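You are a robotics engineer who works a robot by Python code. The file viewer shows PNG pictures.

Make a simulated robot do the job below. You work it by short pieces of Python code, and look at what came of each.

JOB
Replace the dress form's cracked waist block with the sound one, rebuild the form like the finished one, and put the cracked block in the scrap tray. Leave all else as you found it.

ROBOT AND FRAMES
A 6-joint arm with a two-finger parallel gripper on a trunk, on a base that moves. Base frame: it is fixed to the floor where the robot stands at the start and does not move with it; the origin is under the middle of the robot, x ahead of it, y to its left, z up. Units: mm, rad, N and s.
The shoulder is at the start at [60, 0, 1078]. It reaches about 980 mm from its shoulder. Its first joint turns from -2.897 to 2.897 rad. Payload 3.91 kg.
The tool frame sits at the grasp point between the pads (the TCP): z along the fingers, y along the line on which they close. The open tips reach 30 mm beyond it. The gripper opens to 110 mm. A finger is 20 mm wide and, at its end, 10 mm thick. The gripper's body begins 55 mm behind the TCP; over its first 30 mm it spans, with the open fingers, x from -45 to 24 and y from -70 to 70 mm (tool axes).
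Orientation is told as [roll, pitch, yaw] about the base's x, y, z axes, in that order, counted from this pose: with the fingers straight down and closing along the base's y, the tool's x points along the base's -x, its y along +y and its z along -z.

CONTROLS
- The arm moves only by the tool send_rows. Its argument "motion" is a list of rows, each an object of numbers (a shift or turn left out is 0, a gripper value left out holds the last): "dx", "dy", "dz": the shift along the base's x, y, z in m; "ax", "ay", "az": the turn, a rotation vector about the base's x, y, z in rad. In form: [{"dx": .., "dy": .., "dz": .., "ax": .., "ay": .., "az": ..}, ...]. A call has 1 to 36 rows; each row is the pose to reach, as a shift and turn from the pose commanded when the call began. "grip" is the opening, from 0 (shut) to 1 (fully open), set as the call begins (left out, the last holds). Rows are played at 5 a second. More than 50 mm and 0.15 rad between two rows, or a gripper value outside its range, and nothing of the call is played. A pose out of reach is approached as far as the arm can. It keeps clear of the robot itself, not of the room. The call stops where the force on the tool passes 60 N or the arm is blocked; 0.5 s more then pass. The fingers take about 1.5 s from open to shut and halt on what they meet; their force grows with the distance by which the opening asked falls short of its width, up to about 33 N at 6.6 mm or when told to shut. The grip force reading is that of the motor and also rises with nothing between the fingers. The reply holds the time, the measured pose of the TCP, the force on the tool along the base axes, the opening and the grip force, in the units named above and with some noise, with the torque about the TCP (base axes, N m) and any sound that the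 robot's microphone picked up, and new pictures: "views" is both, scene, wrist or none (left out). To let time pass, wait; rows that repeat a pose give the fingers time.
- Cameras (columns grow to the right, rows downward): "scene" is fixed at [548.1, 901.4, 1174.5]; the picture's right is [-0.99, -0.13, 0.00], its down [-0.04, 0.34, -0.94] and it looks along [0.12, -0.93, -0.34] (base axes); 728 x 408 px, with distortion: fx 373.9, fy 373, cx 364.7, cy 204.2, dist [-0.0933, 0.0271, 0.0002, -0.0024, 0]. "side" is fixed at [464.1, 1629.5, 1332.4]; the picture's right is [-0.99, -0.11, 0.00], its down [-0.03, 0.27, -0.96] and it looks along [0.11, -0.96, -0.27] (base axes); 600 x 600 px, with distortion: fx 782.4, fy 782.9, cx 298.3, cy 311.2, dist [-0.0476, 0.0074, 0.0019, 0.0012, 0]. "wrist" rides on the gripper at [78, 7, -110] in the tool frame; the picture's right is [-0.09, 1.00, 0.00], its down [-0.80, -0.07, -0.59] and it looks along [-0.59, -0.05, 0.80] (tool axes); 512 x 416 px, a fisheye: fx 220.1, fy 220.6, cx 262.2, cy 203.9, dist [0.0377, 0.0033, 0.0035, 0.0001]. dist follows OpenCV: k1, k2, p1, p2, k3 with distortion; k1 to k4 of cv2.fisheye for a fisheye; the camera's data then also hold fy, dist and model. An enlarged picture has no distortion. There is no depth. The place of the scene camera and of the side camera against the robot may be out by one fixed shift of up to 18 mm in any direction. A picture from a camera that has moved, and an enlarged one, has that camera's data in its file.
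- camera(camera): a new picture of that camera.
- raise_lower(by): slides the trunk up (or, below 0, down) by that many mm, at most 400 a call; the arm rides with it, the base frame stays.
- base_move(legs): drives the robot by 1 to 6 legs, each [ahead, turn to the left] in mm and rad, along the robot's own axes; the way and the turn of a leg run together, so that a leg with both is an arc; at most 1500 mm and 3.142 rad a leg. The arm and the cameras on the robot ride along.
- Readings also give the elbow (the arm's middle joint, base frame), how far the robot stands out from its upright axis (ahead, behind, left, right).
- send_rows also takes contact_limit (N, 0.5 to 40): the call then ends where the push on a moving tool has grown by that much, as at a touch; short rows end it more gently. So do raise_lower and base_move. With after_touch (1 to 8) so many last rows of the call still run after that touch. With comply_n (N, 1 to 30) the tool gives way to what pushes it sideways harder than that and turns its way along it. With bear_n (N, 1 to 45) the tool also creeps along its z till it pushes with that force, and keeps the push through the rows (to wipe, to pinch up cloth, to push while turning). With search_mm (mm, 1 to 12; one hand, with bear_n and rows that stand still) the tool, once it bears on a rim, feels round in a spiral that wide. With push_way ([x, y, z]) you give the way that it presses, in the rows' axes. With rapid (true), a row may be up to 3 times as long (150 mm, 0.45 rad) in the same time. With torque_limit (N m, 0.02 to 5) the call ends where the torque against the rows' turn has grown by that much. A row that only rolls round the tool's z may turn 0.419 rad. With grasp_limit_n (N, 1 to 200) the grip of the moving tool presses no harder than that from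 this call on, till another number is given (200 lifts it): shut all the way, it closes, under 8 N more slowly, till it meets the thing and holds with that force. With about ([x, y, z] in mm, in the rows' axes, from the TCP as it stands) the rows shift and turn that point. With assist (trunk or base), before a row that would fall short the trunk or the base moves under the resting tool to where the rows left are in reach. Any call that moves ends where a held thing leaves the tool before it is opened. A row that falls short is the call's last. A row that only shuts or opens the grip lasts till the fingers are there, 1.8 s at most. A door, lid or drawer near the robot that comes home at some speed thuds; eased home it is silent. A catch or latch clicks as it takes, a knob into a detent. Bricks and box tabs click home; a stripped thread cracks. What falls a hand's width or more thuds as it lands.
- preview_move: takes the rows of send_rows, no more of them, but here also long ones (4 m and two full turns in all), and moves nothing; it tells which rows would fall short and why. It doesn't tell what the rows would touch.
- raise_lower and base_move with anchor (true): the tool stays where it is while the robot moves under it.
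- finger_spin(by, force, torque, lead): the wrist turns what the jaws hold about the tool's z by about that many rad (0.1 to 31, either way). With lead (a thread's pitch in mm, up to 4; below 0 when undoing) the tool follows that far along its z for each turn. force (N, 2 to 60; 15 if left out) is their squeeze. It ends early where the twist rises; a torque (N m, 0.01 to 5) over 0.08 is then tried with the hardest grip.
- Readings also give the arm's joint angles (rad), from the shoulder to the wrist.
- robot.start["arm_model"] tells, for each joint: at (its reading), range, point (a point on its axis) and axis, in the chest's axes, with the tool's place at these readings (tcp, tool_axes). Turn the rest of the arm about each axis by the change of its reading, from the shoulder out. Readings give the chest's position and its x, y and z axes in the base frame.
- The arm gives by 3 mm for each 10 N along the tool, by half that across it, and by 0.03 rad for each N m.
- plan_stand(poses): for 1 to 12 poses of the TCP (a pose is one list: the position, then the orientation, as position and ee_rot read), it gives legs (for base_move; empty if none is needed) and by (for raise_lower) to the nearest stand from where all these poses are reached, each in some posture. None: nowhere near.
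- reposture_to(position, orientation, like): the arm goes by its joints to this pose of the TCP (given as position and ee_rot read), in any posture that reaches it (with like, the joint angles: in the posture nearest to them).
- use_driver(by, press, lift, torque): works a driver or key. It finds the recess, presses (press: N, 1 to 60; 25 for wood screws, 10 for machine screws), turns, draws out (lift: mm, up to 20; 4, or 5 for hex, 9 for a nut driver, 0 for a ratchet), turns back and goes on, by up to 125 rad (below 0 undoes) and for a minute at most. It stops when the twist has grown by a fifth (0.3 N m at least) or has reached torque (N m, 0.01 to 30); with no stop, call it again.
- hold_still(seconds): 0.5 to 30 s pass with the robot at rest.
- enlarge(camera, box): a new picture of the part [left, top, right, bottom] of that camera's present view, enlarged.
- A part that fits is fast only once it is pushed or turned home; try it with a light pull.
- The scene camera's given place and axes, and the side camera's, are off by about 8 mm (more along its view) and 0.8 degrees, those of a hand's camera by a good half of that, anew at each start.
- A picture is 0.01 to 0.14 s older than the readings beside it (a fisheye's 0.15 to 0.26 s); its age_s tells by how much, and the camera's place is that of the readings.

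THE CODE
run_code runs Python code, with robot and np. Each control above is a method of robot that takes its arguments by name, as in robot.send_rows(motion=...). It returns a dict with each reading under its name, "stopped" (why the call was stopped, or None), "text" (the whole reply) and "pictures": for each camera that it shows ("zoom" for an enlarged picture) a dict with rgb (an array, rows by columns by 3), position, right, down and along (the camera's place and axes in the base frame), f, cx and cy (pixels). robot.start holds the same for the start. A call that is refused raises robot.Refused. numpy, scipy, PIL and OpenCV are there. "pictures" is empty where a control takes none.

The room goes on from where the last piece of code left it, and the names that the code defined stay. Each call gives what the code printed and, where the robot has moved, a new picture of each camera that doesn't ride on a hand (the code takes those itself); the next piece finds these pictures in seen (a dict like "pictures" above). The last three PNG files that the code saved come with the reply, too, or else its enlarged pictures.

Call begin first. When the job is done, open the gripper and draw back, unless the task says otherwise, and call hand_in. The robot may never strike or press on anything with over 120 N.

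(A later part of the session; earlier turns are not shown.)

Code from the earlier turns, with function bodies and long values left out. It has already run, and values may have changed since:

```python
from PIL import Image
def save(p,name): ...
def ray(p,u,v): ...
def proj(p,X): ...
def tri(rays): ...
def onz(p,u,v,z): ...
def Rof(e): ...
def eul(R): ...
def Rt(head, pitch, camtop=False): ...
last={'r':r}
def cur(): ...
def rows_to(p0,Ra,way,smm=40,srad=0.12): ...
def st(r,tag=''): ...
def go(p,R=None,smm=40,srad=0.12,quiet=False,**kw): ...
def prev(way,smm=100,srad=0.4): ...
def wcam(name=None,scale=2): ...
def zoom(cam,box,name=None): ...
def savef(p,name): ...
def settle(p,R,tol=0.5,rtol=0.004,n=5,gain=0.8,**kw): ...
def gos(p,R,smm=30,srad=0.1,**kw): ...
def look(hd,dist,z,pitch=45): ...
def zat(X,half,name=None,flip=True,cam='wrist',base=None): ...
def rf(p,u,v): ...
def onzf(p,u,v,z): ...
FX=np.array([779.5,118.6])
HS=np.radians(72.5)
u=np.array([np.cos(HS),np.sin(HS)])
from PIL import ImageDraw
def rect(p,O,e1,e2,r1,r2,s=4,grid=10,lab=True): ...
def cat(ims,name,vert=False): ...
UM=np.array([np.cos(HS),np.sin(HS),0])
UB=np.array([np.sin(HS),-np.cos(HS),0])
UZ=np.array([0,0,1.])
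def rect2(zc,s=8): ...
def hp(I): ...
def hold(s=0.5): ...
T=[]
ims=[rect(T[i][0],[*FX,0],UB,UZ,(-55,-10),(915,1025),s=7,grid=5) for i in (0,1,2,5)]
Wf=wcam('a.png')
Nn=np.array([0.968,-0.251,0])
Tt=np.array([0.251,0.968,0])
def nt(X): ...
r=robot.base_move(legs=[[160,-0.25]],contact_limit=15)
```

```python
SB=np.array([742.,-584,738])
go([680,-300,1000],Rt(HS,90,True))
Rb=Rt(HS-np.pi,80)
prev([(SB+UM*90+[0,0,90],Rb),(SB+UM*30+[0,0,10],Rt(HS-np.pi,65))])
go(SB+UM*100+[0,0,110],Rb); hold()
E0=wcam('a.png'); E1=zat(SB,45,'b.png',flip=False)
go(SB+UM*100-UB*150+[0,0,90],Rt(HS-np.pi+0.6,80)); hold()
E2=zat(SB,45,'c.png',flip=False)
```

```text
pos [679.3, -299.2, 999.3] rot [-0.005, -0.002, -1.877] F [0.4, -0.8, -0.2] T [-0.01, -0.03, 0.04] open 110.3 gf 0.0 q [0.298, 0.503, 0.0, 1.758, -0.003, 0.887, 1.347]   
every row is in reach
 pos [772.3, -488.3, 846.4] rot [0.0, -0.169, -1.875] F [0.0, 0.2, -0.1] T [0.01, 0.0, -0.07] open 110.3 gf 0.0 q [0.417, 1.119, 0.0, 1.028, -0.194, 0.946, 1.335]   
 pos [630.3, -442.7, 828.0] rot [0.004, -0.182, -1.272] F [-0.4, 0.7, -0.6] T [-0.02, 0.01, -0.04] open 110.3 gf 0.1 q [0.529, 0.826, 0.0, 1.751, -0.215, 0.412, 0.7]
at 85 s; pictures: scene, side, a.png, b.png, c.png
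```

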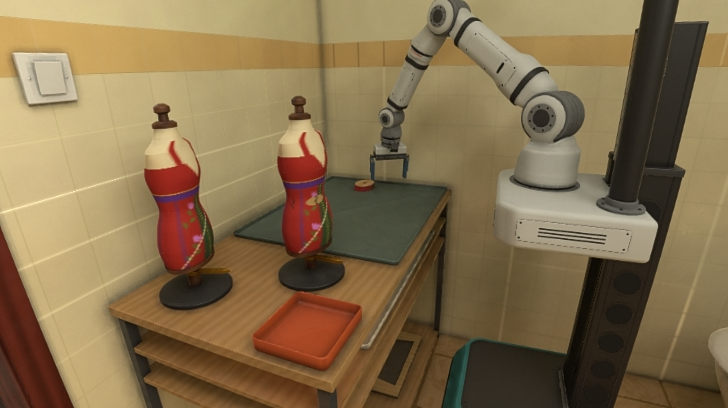

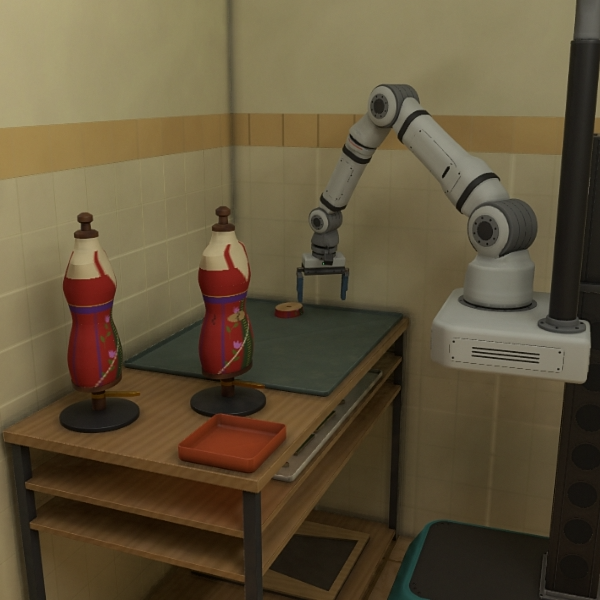

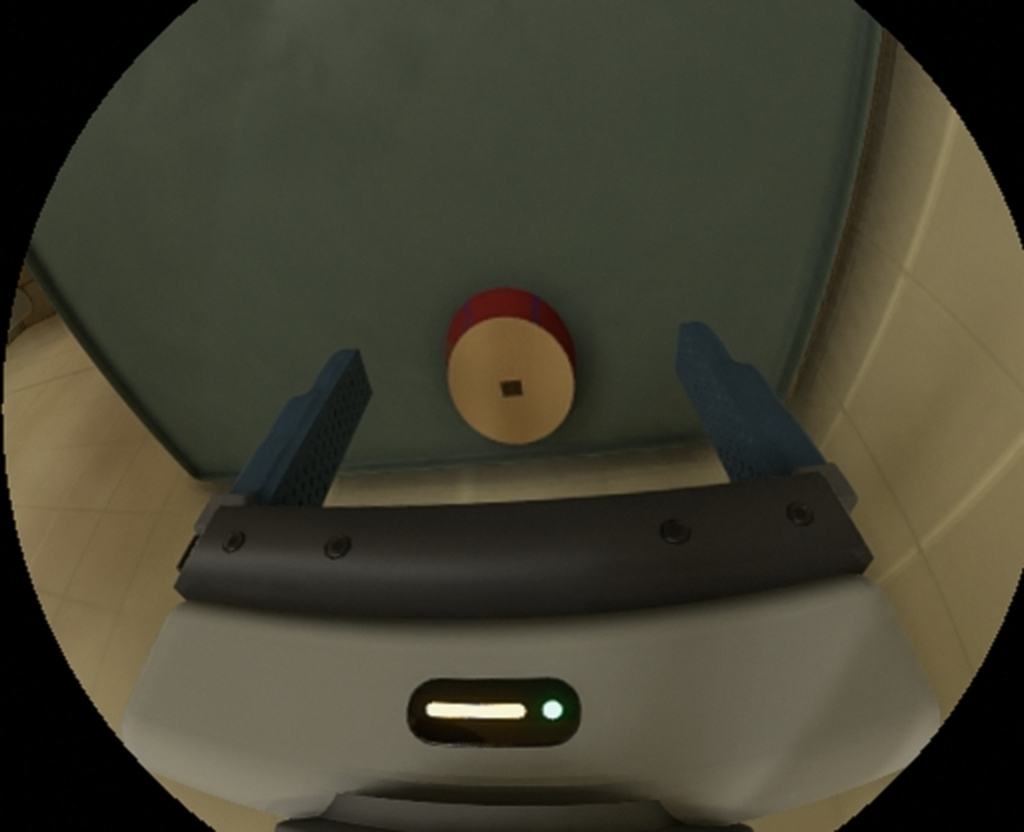

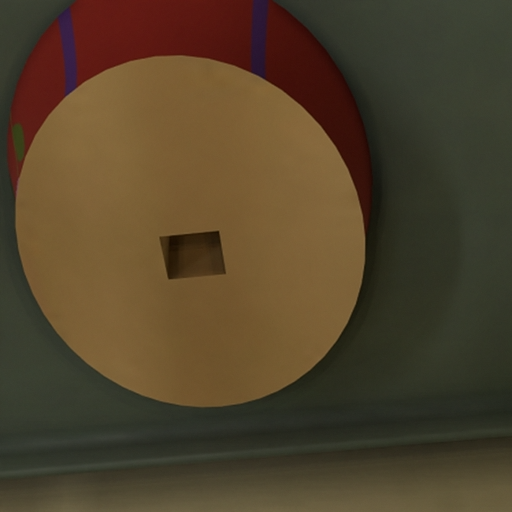

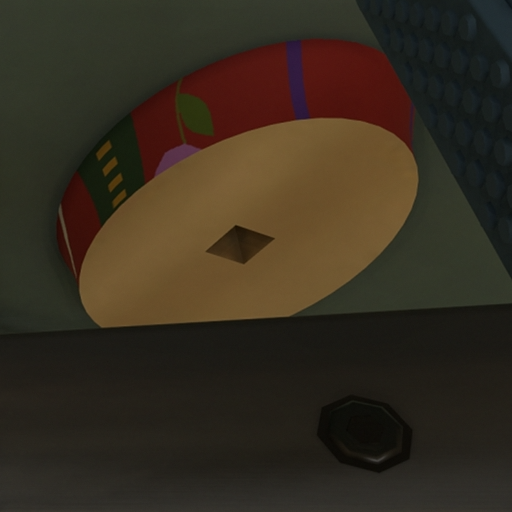

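```python
pts=[tri([ray(E1,*a),ray(E2,*b)]) for a,b in [((160,236.5),(238,225)),((219,231),(274.5,238.5)),((226,273.5),(243,264)),((169,279),(206,251))]]
for p in pts: print(p)
Pq=np.array([p[0] for p in pts]); print([np.linalg.norm(Pq[i]-Pq[(i+1)%4]) for i in range(4)],Pq.mean(0))
print('stripe top',tri([ray(E1,71,94),ray(E2,300.5,119)]),'stripe bot',tri([ray(E1,64,12),ray(E2,293,41)]))
go([700,-250,1050],Rt(HS,80,True),quiet=True)
go([*(FX-u*130),1150],Rt(HS,40,True),quiet=True)
go([*(FX-u*60),1180],Rt(HS,40,True),smm=15); hold()
F0=wcam('a.png'); F1=zat([*FX,1100],80,'b.png',flip=False)
```

```text
(array([ 729.18, -558.6 ,  749.72]), [0.6, 0.6])
(array([ 741.18, -562.74,  749.23]), [0.8, 0.8])
(array([ 737.63, -575.22,  749.13]), [0.8, 0.8])
(array([ 725.51, -571.33,  749.38]), [0.6, 0.6])
[np.float64(12.703327439567392), np.float64(12.974914260486402), np.float64(12.74084038433572), np.float64(13.257372704392433)] [ 733.38 -566.98  749.37]
stripe top (array([ 728.54, -518.91,  748.48]), [0.7, 0.7]) stripe bot (array([ 728.65, -512.72,  728.8 ]), [0.7, 0.7])
 pos [759.7, 61.4, 1182.6] rot [0.003, 0.871, -1.875] F [-0.7, 0.7, -0.7] T [0.0, 0.03, 0.0] open 110.3 gf 0.0 q [-0.113, 0.291, 0.0, 1.759, 0.979, 1.131, 1.293]
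at 91 s; pictures: scene, side, a.png, b.png
```

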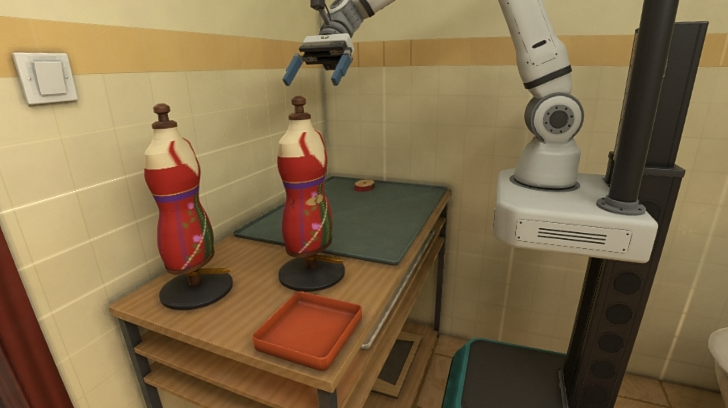

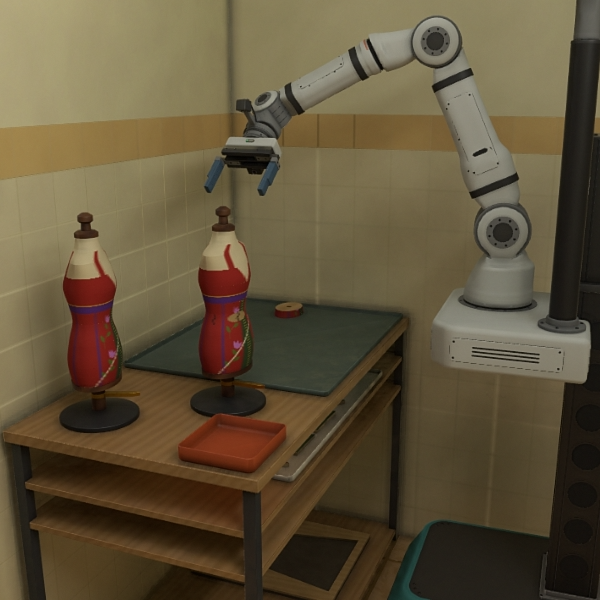

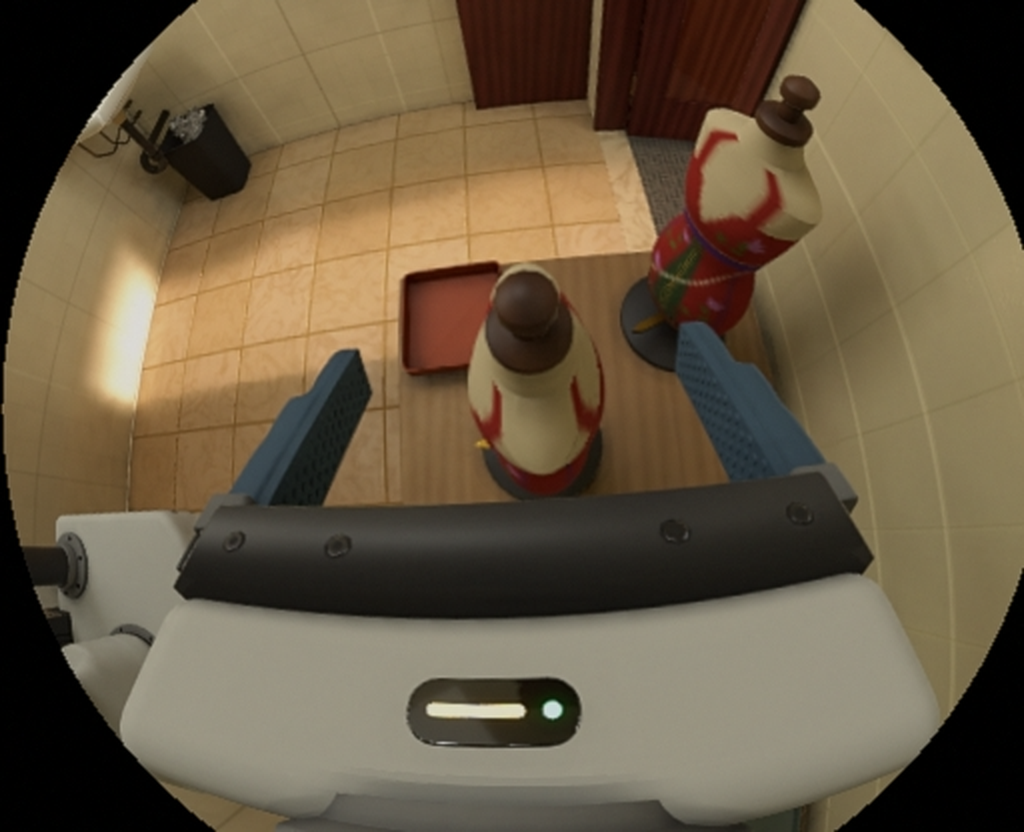

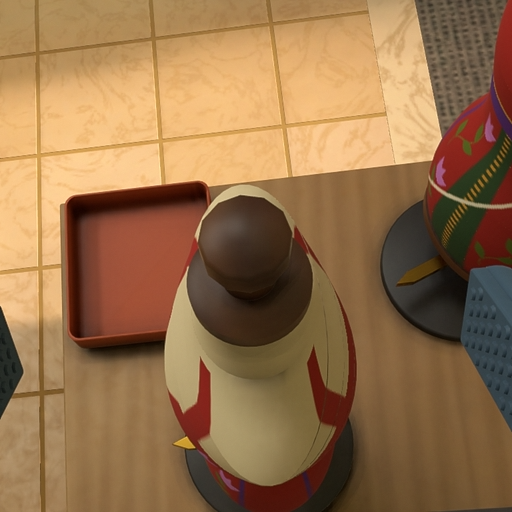

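```python
def toolpts(r,P):
    return np.array(r['position'])+np.array(P,float)@Rof(r['ee_rot']).T
def mark(p,X,col='cyan',I=None,rad=3):
    I=I or Image.fromarray(p['rgb']); d=ImageDraw.Draw(I)
    for a,b in proj(p,X): d.line([a-rad,b,a+rad,b],fill=col); d.line([a,b-rad,a,b+rad],fill=col)
    return I
r=hold()
FL=zoom('wrist',[115,165,201,251]); FR=zoom('wrist',[325,152,411,238])
h=r['opening']/2
P=[[x,y,z] for x in(-10,10) for y in (-h,h,-h-10,h+10) for z in (30,0)]
cat([mark(FL,toolpts(r,P)),mark(FR,toolpts(r,P))],'a.png')
Image.open('a.png').resize((1536,768),Image.LANCZOS).save('a.png')
Rt_=Rof(r['ee_rot']); print((FL['position']-r['position'])@Rt_, np.array([FL['right'],FL['down'],FL['along']])@Rt_)
print(proj(FL,toolpts(r,[[-10,-h,30],[10,-h,30]])),proj(FR,toolpts(r,[[-10,h,30],[10,h,30]])))
```

```text
[  76.73    4.96 -107.9 ] [[-0.09  1.   -0.  ]
 [-0.8  -0.07 -0.59]
 [-0.59 -0.05  0.8 ]]
[[477.51 183.24]
 [440.73  72.39]] [[ 66.34 204.58]
 [ 83.4   86.87]]
at 92 s; pictures: scene, side, a.png
```

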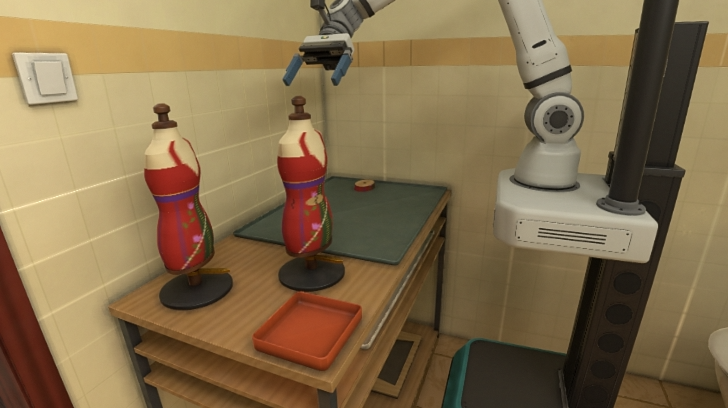

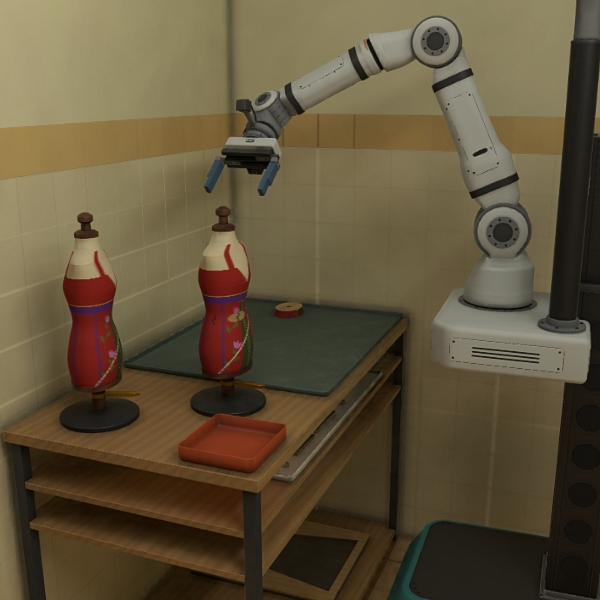

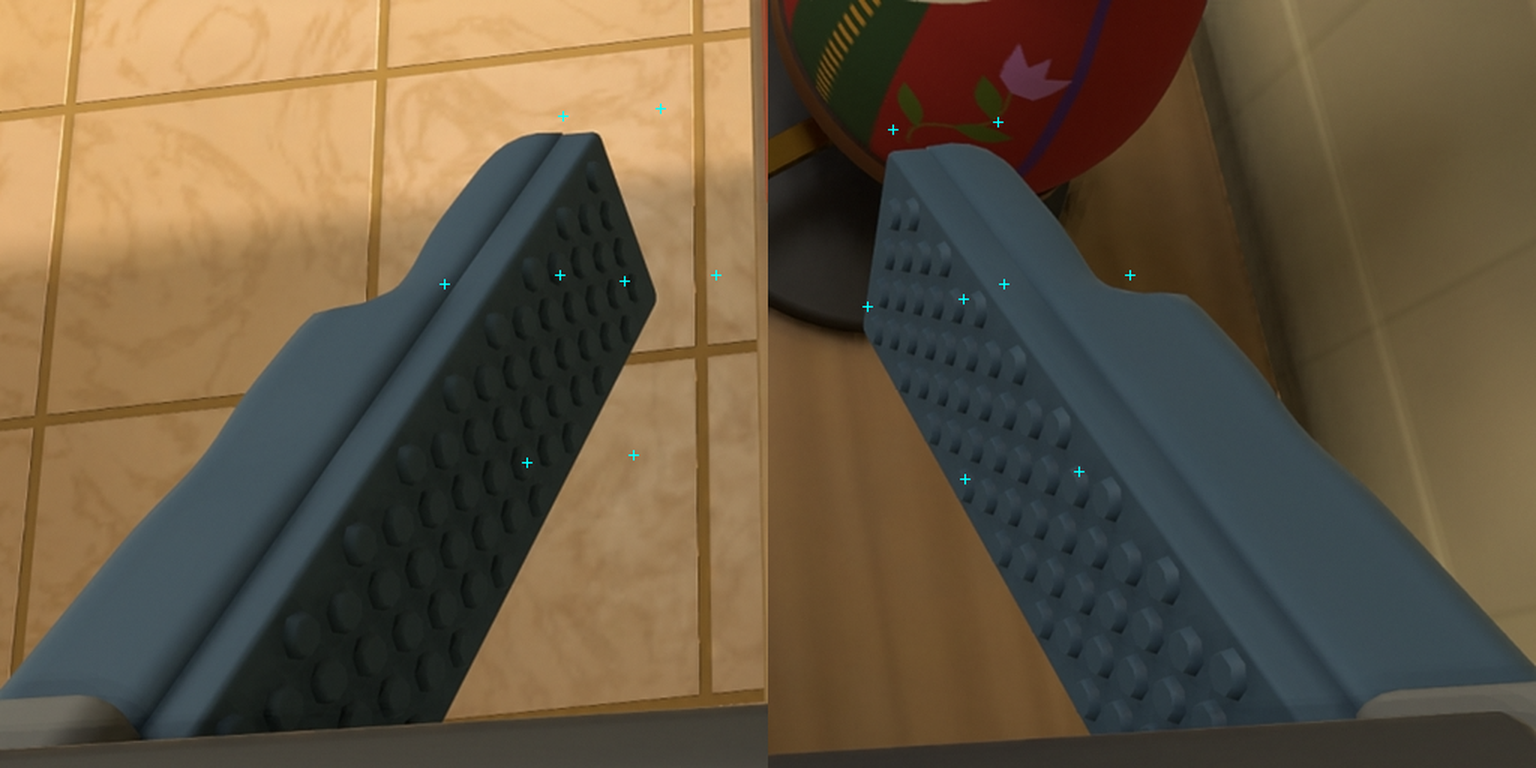

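```python
np.set_printoptions(precision=4,suppress=True)
for z,r in T+[(FL,last['r'])]:
    R_=Rof(r['ee_rot']); print((z['position']-r['position'])@R_, (np.array([z['right'],z['along']])@R_).ravel())
for i in range(4):
    r=hold(); c=robot.camera(camera='wrist'); z=c['pictures']['wrist']; R_=Rof(r['ee_rot'])
    print(r['position'],r['ee_rot'],z['position'],z['along'],list(c.keys()))
np.set_printoptions(precision=2,suppress=True)
```

```text
[  77.617     7.3102 -108.468 ] [-0.088   0.9962  0.0005 -0.5915 -0.0527  0.8046]
[  77.9107    8.4018 -110.3869] [-0.0887  0.9961 -0.0027 -0.5902 -0.0504  0.8057]
[  77.9814    8.2246 -108.7066] [-0.0882  0.9961 -0.0008 -0.5896 -0.0514  0.8062]
[  76.6662    7.6962 -109.7526] [-0.0871  0.9961 -0.002  -0.5915 -0.0502  0.8048]
[  77.3076    7.6219 -109.1816] [-0.0856  0.9963 -0.0014 -0.5903 -0.0496  0.8057]
[  77.7957    9.5067 -109.7573] [-0.0861  0.9963 -0.0007 -0.5911 -0.0506  0.805 ]
[  76.7304    4.9609 -107.8996] [-0.0873  0.9962 -0.0022 -0.5915 -0.0499  0.8048]
[759.8, 61.2, 1182.4] [0.003, 0.871, -1.875] [ 754.3   28.3 1310.6] [ 0.025   0.2383 -0.9709] ['stopped', 'text', 'taken', 'pictures']
[759.8, 61.2, 1182.4] [0.003, 0.871, -1.875] [ 754.3   28.3 1310.6] [ 0.0249  0.2383 -0.9709] ['stopped', 'text', 'taken', 'pictures']
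[759.8, 61.2, 1182.4] [0.003, 0.871, -1.875] [ 754.3   28.3 1310.6] [ 0.025   0.2383 -0.9709] ['stopped', 'text', 'taken', 'pictures']
[759.8, 61.3, 1182.4] [0.003, 0.871, -1.875] [ 754.3   28.3 1310.6] [ 0.025   0.2383 -0.9709] ['stopped', 'text', 'taken', 'pictures']
at 94 s; pictures: scene, side
```

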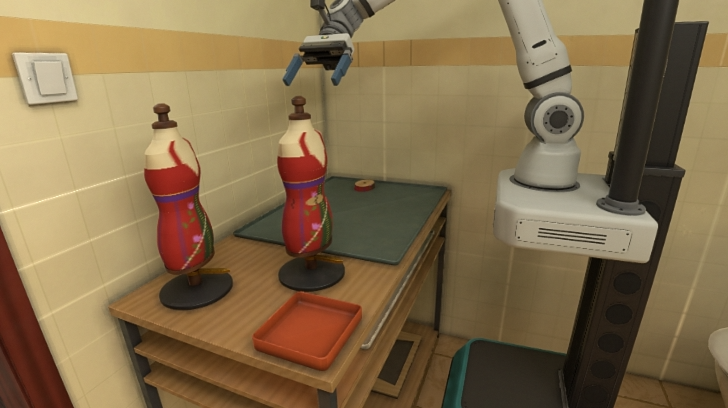

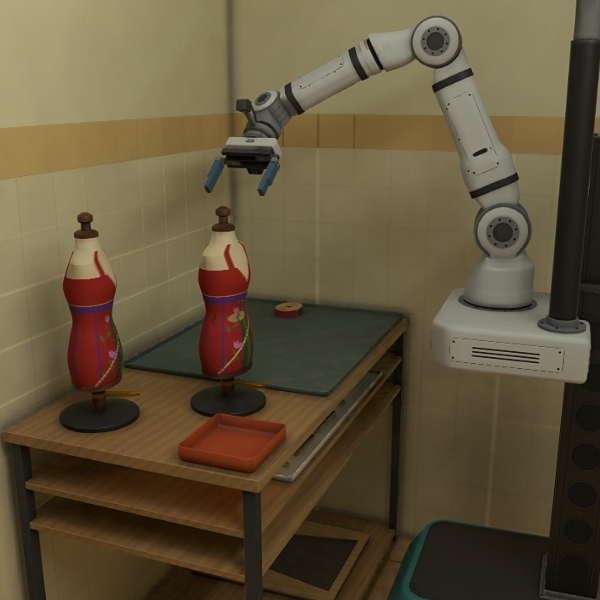

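```python
def NT(n,t,z): return Nn*n+Tt*t+np.array([0,0,z])
def rel(d=(0,0,0),a=(0,0,0),n=1,pad=0,quiet=False,**kw):
    d=np.array(d,float)/1000; a=np.array(a,float)
    rows=[dict(dx=float(d[0]*i/n),dy=float(d[1]*i/n),dz=float(d[2]*i/n),ax=float(a[0]*i/n),ay=float(a[1]*i/n),az=float(a[2]*i/n)) for i in range(1,n+1)]
    rows+= [rows[-1]]*pad
    r=robot.send_rows(motion=rows,**kw); last['r']=r
    if not quiet or r['stopped']: st(r)
    return r
def lowc(pitch):
    p=np.radians(pitch); return 30*np.cos(p)-10*np.sin(p), 30*np.sin(p)+10*np.cos(p)
go([*(FX-u*200),1180],Rt(HS,50,True),quiet=True)
go([700,-350,950],Rt(HS,90,True),quiet=True)
SB=np.array([733.4,-567,729.])+UB*2.7
Rb=Rt(HS-np.pi,70)
gos(SB+UM*1+[0,0,32+50],Rb); hold()
w=wcam(); I=mark(w,[SB+[0,0,20]]); I.resize((1024,832)).save('a.png')
zat(SB,25,'b.png',flip=False,cam='side')
```

```text
pos [736.6, -567.1, 811.6] rot [-0.001, -0.347, -1.881] F [0.3, 0.1, -0.1] T [-0.01, 0.0, 0.02] open 110.3 gf 0.1 q [0.487, 1.222, 0.0, 0.942, -0.419, 0.881, 1.414]
at 104 s; pictures: scene, side, a.png, b.png
```

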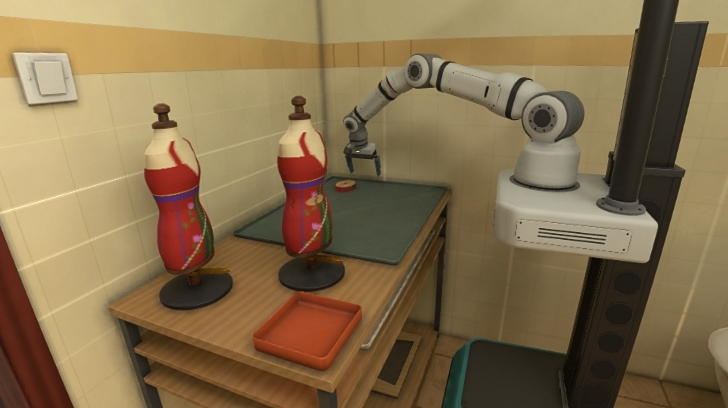

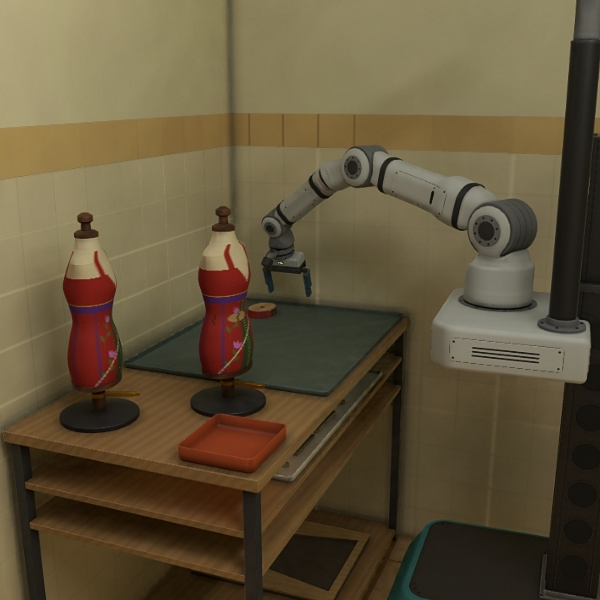

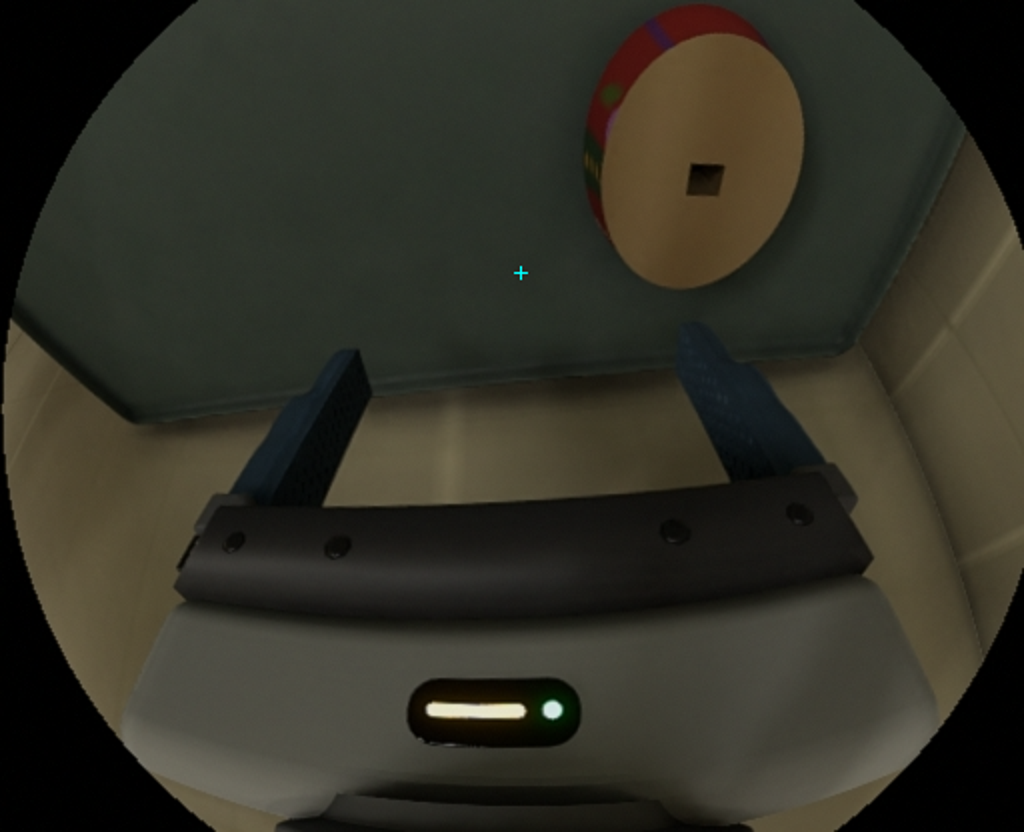

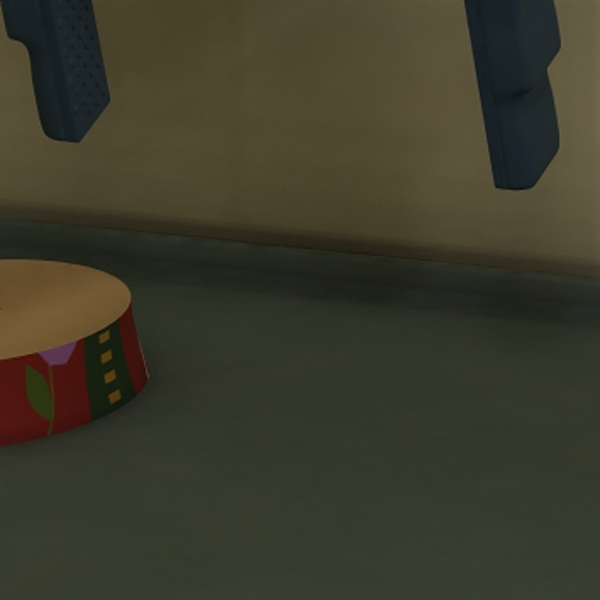

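```python
X1=onz(w,705/2,180/2,749.4); print(X1)
r=hold(2.0); print(r['text'])
w2=wcam(); print(np.abs(w2['rgb'].astype(int)-w['rgb']).mean())
H1=zat(X1,45,'a.png',flip=False)
```

```text
[ 812.54 -550.97  749.4 ]
time_s: 105.8
position: [736.8, -567.1, 811.4]
ee_rot: [-0.001, -0.347, -1.881]
force: [0.4, 0.3, 0.0]
mean force: [-0.02, 0.05, 0.09]
wrist_torque: [-0.03, -0.02, -0.01]
opening: 110.3
grip_force: 0.0
joint angles: [0.487, 1.222, 0.0, 0.941, -0.419, 0.881, 1.415]
elbow: [511.1, -284.2, 1177.9]
trunk travel left (down, up): [-503.0, 107.0]
robot x, y, heading: [163.1, -12.6, -0.239]
stands out: [760.0, 260.0, 263.0, 429.0]
chest position: [161.1, -14.3, 1079.2]
chest axes: [[0.9728, -0.2314, -0.0002], [0.2314, 0.9728, 0.0], [0.0002, -0.0001, 1.0]]
2.442374987479968
at 106 s; pictures: scene, side, a.png
```

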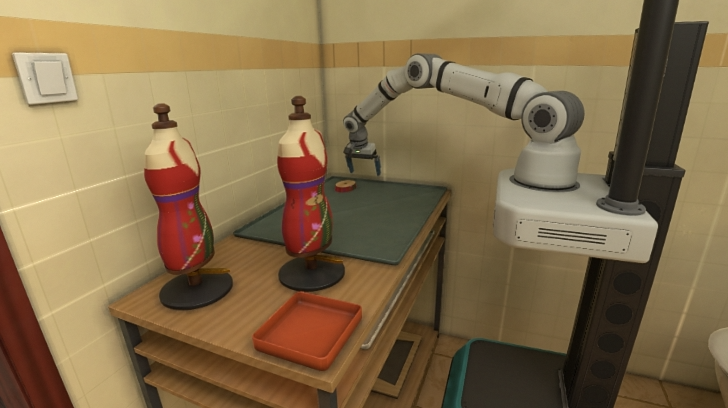

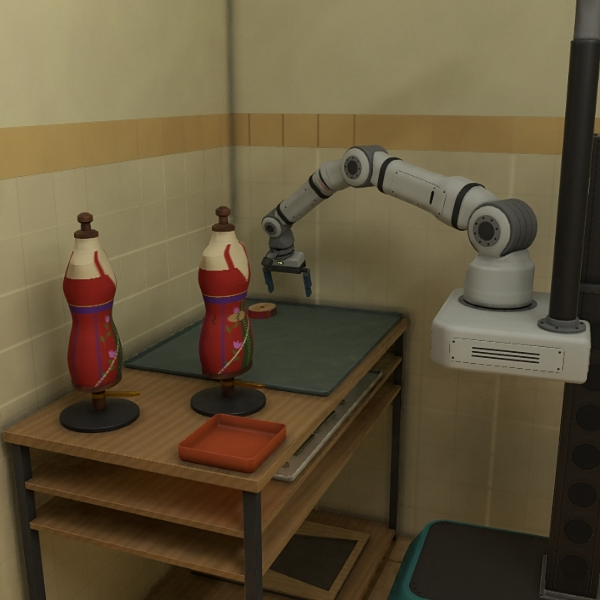

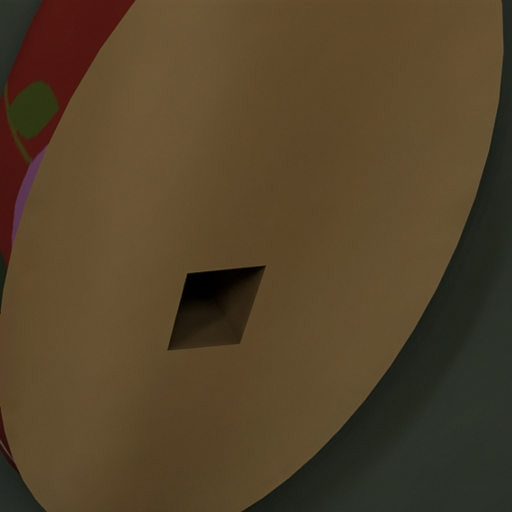

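```python
def quad_pose(Q):
    Q=np.array(Q); c=Q.mean(0)
    e=np.roll(Q,-1,0)-Q; ang=np.arctan2(e[:,1],e[:,0])
    a=np.angle(np.sum(np.exp(4j*ang)))/4
    return c,a,np.linalg.norm(e,axis=1)
def near(a,ref): return ref+((a-ref+np.pi/4)%(np.pi/2))-np.pi/4
c,a,L=quad_pose([onz(H1,*q,749.4) for q in [(187.5,273.5),(265.5,265.5),(239,343.5),(168,350)]]); a=near(a,HS); print(c,np.degrees(a),L)
rel([0,0,130],n=4)
r=robot.raise_lower(by=-120); last['r']=r; st(r)
ub=np.array([np.sin(a),-np.cos(a),0]); um=np.array([np.cos(a),np.sin(a),0])
SB=np.array([c[0],c[1],729.])+ub*2.7; Rb=Rt(a-np.pi,55); dl,hl=lowc(55)
prev([(SB+um*dl+[0,0,hl+45],Rb),(SB+um*dl+[0,0,hl-5],Rb)])
gos(SB+um*dl+[0,0,hl+45],Rb); hold()
w=wcam(); I=mark(w,[SB+[0,0,20]]); I.resize((1024,832)).save('a.png')
```

```text
[ 812.71 -551.12  749.4 ] 72.09841201443328 [12.73 12.89 12.59 12.81]
 pos [731.9, -571.1, 940.1] rot [0.002, -0.347, -1.881] F [0.3, -0.3, 0.0] T [-0.01, 0.02, -0.02] open 110.3 gf 0.1 q [0.494, 1.033, 0.0, 0.962, -0.372, 1.03, 1.328]   
 pos [732.6, -570.6, 821.0] rot [0.003, -0.348, -1.881] F [-0.4, 0.0, 0.3] T [0.01, 0.01, -0.02] open 110.3 gf 0.1 q [0.494, 1.035, 0.0, 0.96, -0.372, 1.03, 1.328]   
every row is in reach
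 pos [817.4, -543.5, 803.8] rot [-0.002, -0.61, -1.882] F [0.1, 0.3, -0.2] T [-0.05, 0.01, -0.02] open 110.3 gf 0.0 q [0.335, 1.236, 0.0, 0.66, -0.648, 1.162, 1.553]
at 113 s; pictures: scene, side, a.png
```

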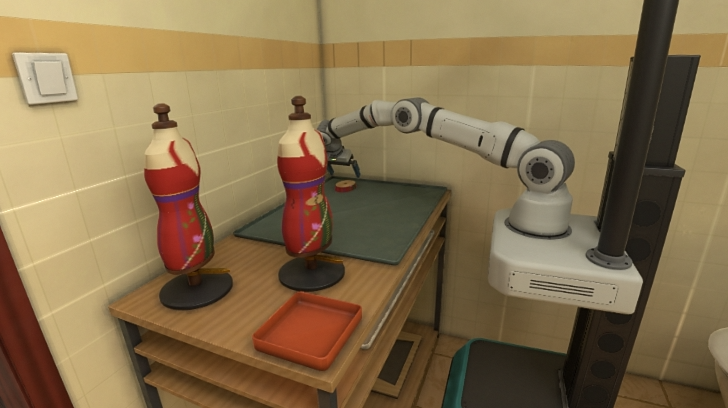

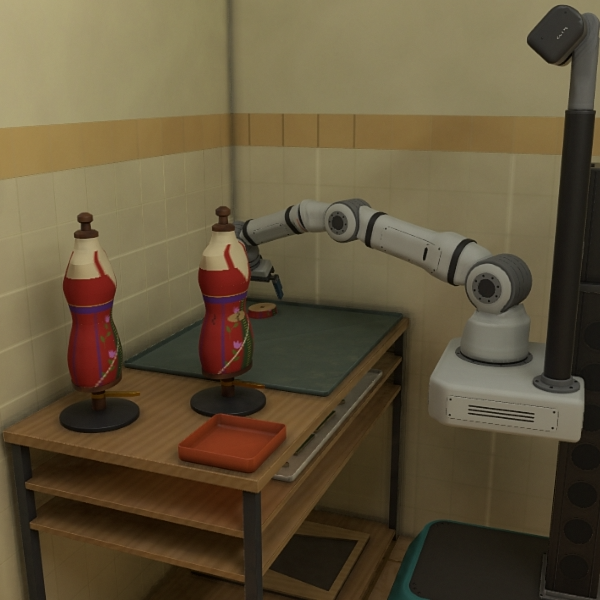

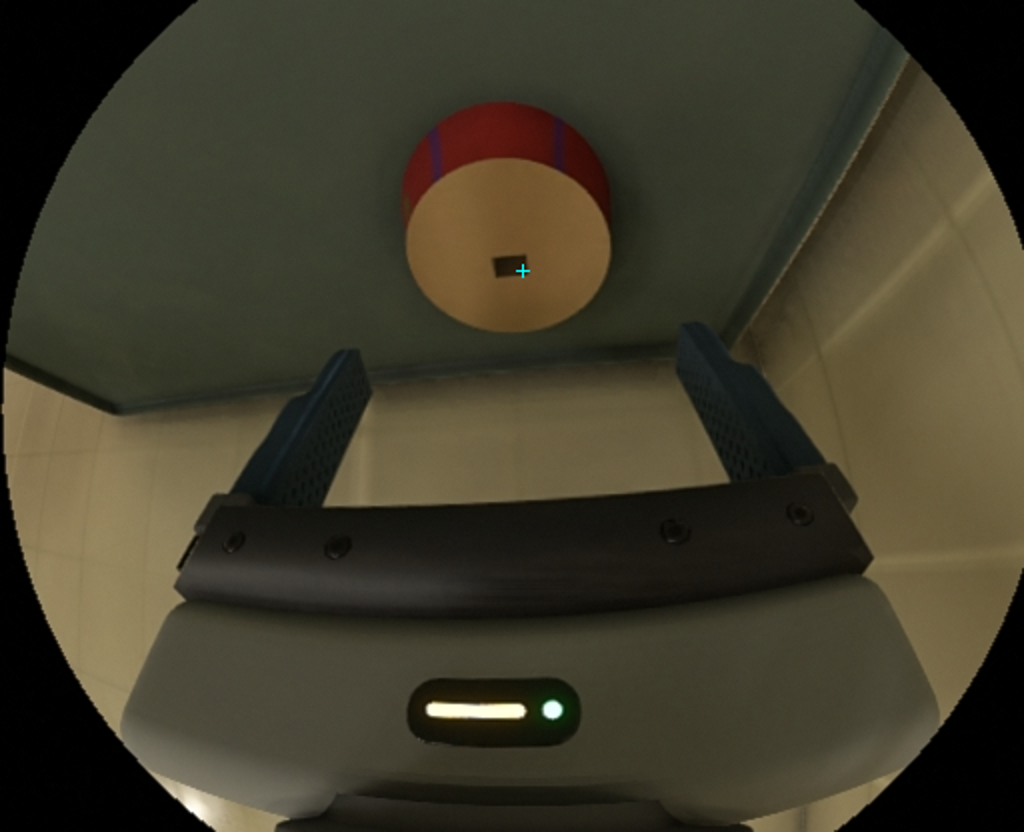

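```python
rel(-ub*2+[0,0,-30],n=4)
r=rel([0,0,-25],n=12,contact_limit=2.5); print(r['text'])
r=hold(); st(r); print('tip z',r['position'][2]-hl)
w=wcam('a.png')
```

```text
pos [816.9, -544.3, 774.5] rot [-0.002, -0.61, -1.882] F [0.2, -0.6, -0.1] T [-0.03, -0.02, 0.02] open 110.3 gf 0.1 q [0.335, 1.269, 0.0, 0.674, -0.661, 1.124, 1.585]   
 pos [816.8, -544.3, 754.3] rot [0.0, -0.61, -1.882] F [-0.1, 1.0, 0.6] T [0.01, -0.04, -0.02] open 110.2 gf 0.1 q [0.335, 1.3, 0.0, 0.663, -0.668, 1.107, 1.6] STOP stopped in row 12: the force on the tool changed by as much as was asked; the commanded pose now lies on the row's line, as far along as the tool got 
time_s: 117.3
position: [816.8, -544.3, 754.3]
ee_rot: [0.0, -0.61, -1.882]
force: [-0.1, 1.0, 0.6]
wrist_torque: [0.01, -0.04, -0.02]
opening: 110.2
grip_force: 0.1
joint angles: [0.335, 1.3, 0.0, 0.663, -0.668, 1.107, 1.6]
elbow: [552.5, -241.2, 1031.0]
joints allow a turn about the tool's z of: [1.396, -4.538]
trunk travel left (down, up): [-384.0, 226.0]
robot x, y, heading: [163.1, -12.6, -0.239]
stands out: [834.0, 260.0, 263.0, 394.0]
chest position: [160.6, -14.7, 959.0]
chest axes: [[0.9728, -0.2314, -0.0001], [0.2314, 0.9728, 0.0], [0.0001, 0.0, 1.0]]
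stopped in row 12: the force on the tool changed by as much as was asked; the commanded pose now lies on the row's line, as far along as the tool got
 pos [816.4, -544.3, 754.3] rot [0.0, -0.61, -1.882] F [0.07, -0.01, 1.25] T [-0.05, -0.09, 0.03] open 110.3 gf 0.0 q [0.335, 1.297, 0.0, 0.67, -0.668, 1.103, 1.602]   
tip z 723.9896743078198
at 118 s; pictures: scene, side, a.png
```

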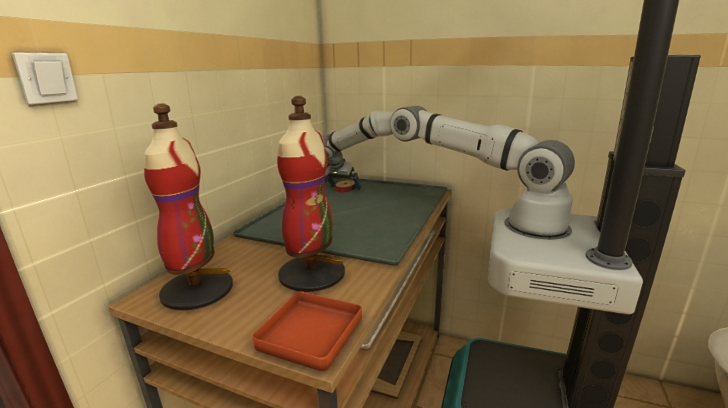

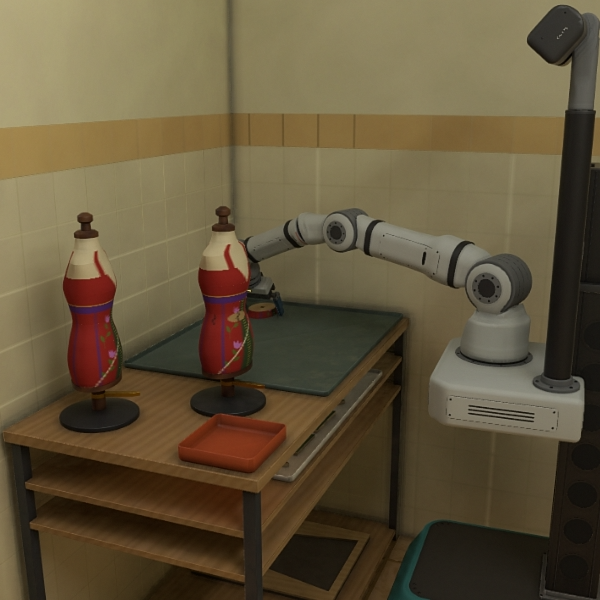

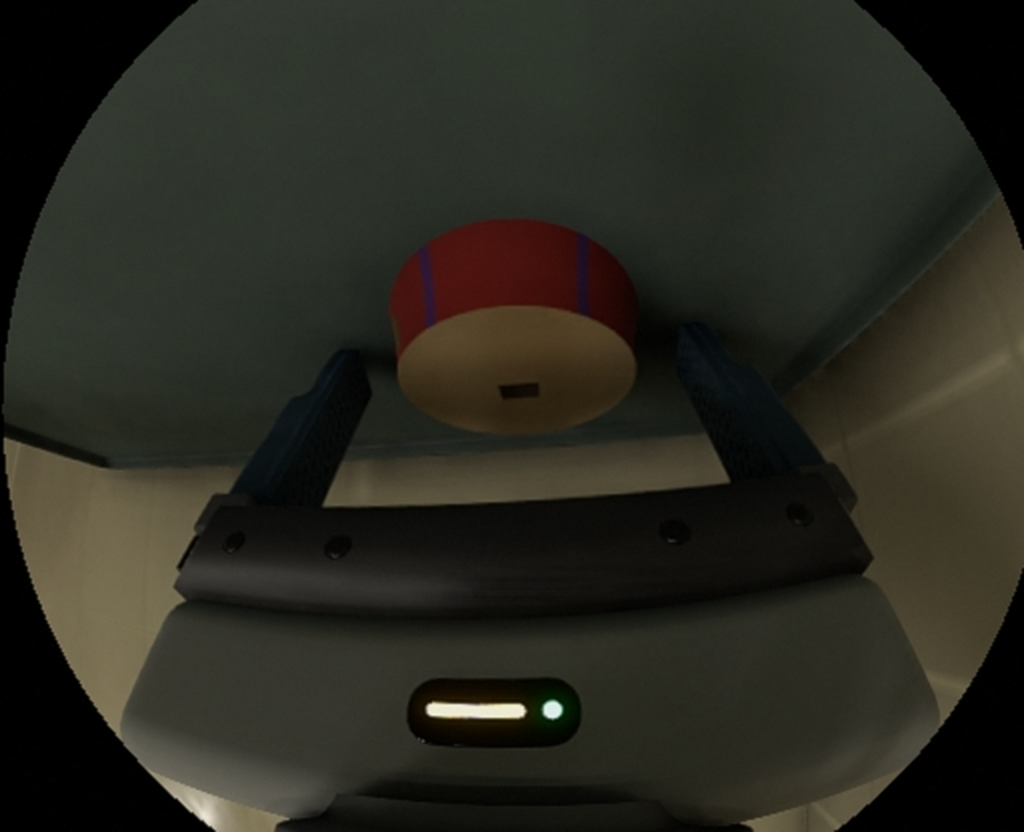

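```python
print(onz(H1,215,308,744.), onz(w,519/2,390.5/2,744.), onz(w,519/2,390.5/2,749.))
rel(-um*4-ub*1+[0,0,2.0],n=2,pad=1)
r=rel(n=1,pad=8,grip=0.0,grasp_limit_n=20)
r=rel([0,0,25],n=5,pad=3)
w=wcam('a.png'); zat(SB+[0,0,30],25,'b.png',flip=False,cam='side')
```

```text
[ 814.22 -554.28  744.  ] [ 808.06 -556.37  744.  ] [ 812.85 -544.25  749.  ]
 pos [814.4, -548.0, 756.6] rot [-0.002, -0.61, -1.882] F [0.4, -0.7, 0.2] T [0.01, 0.01, 0.0] open 110.3 gf 0.0 q [0.342, 1.293, 0.0, 0.67, -0.667, 1.103, 1.593]   
 pos [814.5, -547.6, 757.1] rot [-0.004, -0.61, -1.88] F [-0.08, 0.09, 0.3] T [-0.02, 0.04, 0.01] open 78.6 gf 18.9 q [0.34, 1.299, 0.0, 0.661, -0.667, 1.108, 1.592]   
 pos [813.6, -547.3, 782.9] rot [-0.004, -0.61, -1.88] F [-0.32, -0.22, -0.46] T [-0.05, -0.02, 0.0] open 78.6 gf 19.6 q [0.34, 1.255, 0.0, 0.677, -0.658, 1.129, 1.573]
at 123 s; pictures: scene, side, a.png, b.png
```

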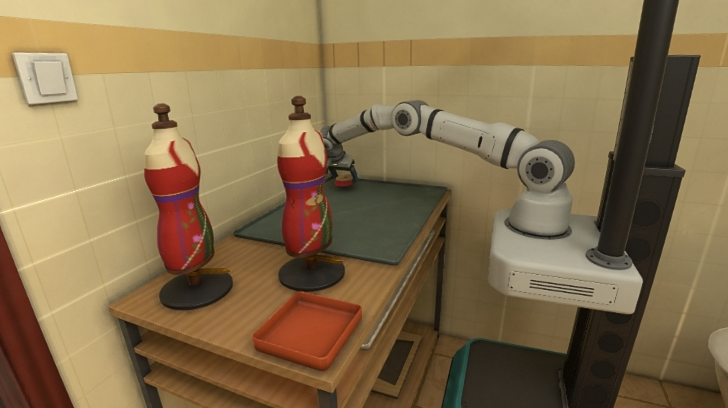

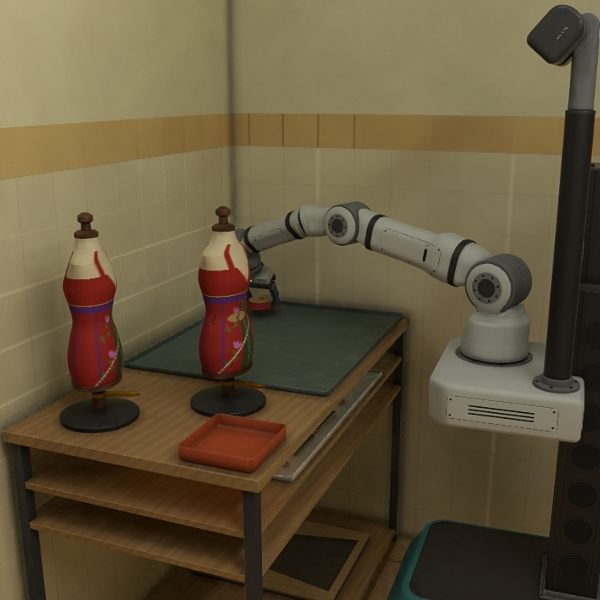

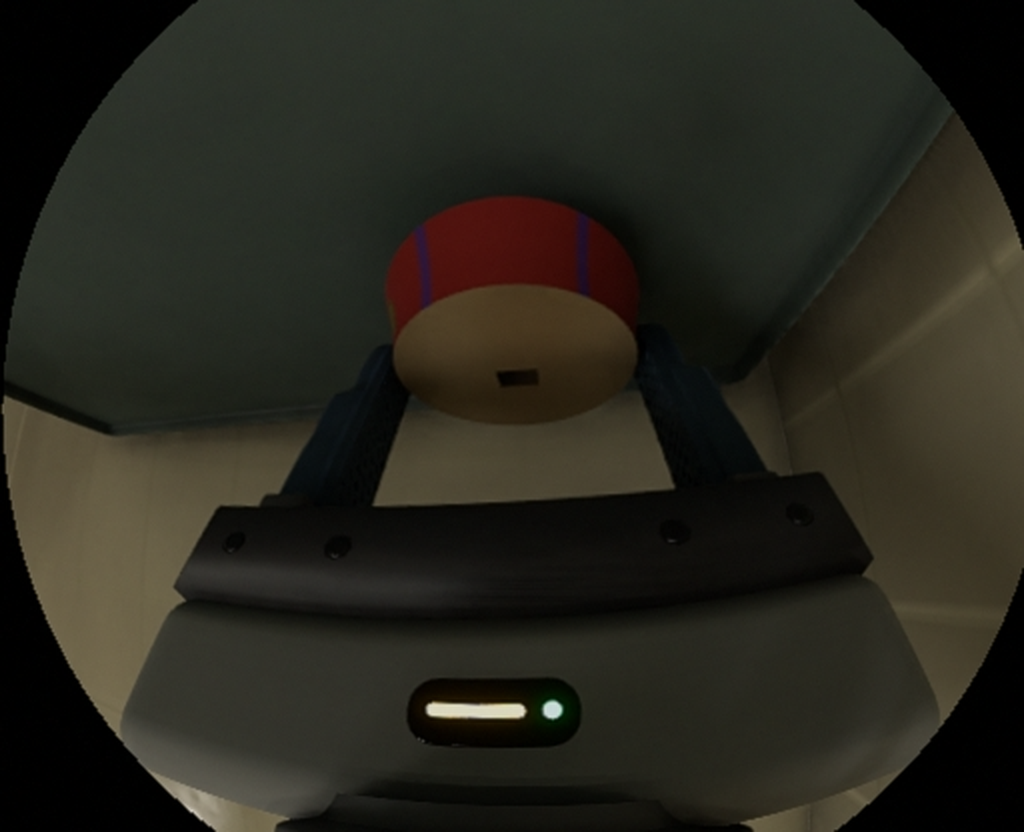

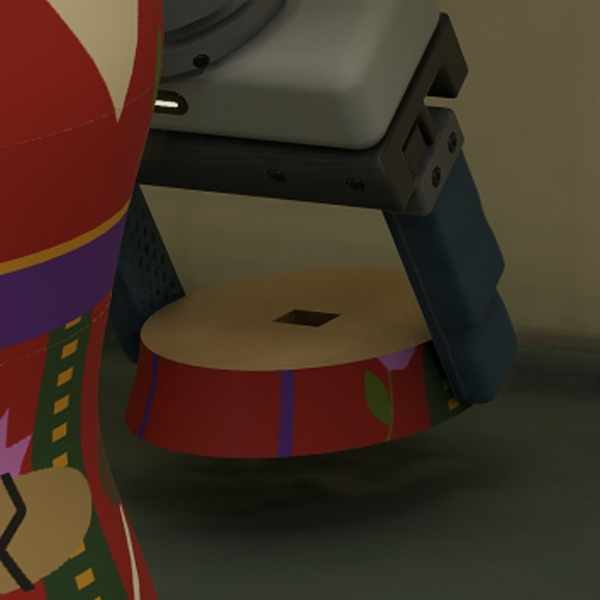

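```python
MZ=724.
rel([0,0,25],n=3)
SBn=NT(720,-190,MZ)
go(SBn+um*dl+[0,0,hl+45],Rb,smm=25)
gos(SBn+um*dl+[0,0,hl+14],Rb)
r=rel([0,0,-20],n=14,contact_limit=2.0); r=hold(); st(r); print(r['position'][2]-hl)
r=rel(n=1,pad=4,grip=1.0)
rel([0,0,70],n=5)
hold(); w=wcam('a.png')
```

```text
pos [813.5, -545.6, 806.5] rot [-0.004, -0.61, -1.88] F [-0.1, -0.1, -0.2] T [-0.02, -0.01, -0.02] open 78.6 gf 19.7 q [0.339, 1.216, 0.0, 0.688, -0.649, 1.152, 1.557]   
 pos [653.3, -356.5, 799.3] rot [0.0, -0.611, -1.889] F [0.3, 0.1, -0.7] T [0.0, 0.03, 0.0] open 78.6 gf 19.2 q [0.201, 0.665, 0.0, 1.871, -0.944, 0.778, 2.208]   
 pos [652.7, -354.9, 768.3] rot [0.005, -0.617, -1.893] F [-0.8, -0.6, -0.6] T [0.01, -0.02, -0.03] open 78.6 gf 19.3 q [0.195, 0.728, 0.0, 1.873, -1.009, 0.747, 2.297]   
 pos [650.7, -354.3, 757.3] rot [0.004, -0.617, -1.891] F [-0.1, -0.3, 1.2] T [0.0, 0.06, -0.02] open 78.7 gf 20.1 q [0.194, 0.747, 0.0, 1.876, -1.026, 0.737, 2.323] STOP stopped in row 9: the force on the tool changed by as much as was asked; the commanded pose now lies on the row's line, as far along as the tool got 
 pos [650.6, -355.7, 757.2] rot [0.004, -0.616, -1.892] F [0.15, -0.15, 1.29] T [0.02, 0.09, -0.01] open 78.7 gf 19.8 q [0.197, 0.745, 0.0, 1.876, -1.028, 0.737, 2.321]   
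726.8896743078199
 pos [650.7, -355.7, 756.9] rot [0.004, -0.616, -1.892] F [0.0, -0.08, 0.28] T [0.07, 0.0, -0.01] open 109.7 gf 0.0 q [0.197, 0.747, 0.0, 1.876, -1.028, 0.737, 2.323]   
 pos [653.0, -355.1, 827.9] rot [0.006, -0.616, -1.892] F [0.6, -0.5, -0.6] T [-0.01, -0.05, 0.01] open 109.7 gf 0.0 q [0.197, 0.613, 0.0, 1.874, -0.913, 0.812, 2.161]
at 137 s; pictures: scene, side, a.png
```

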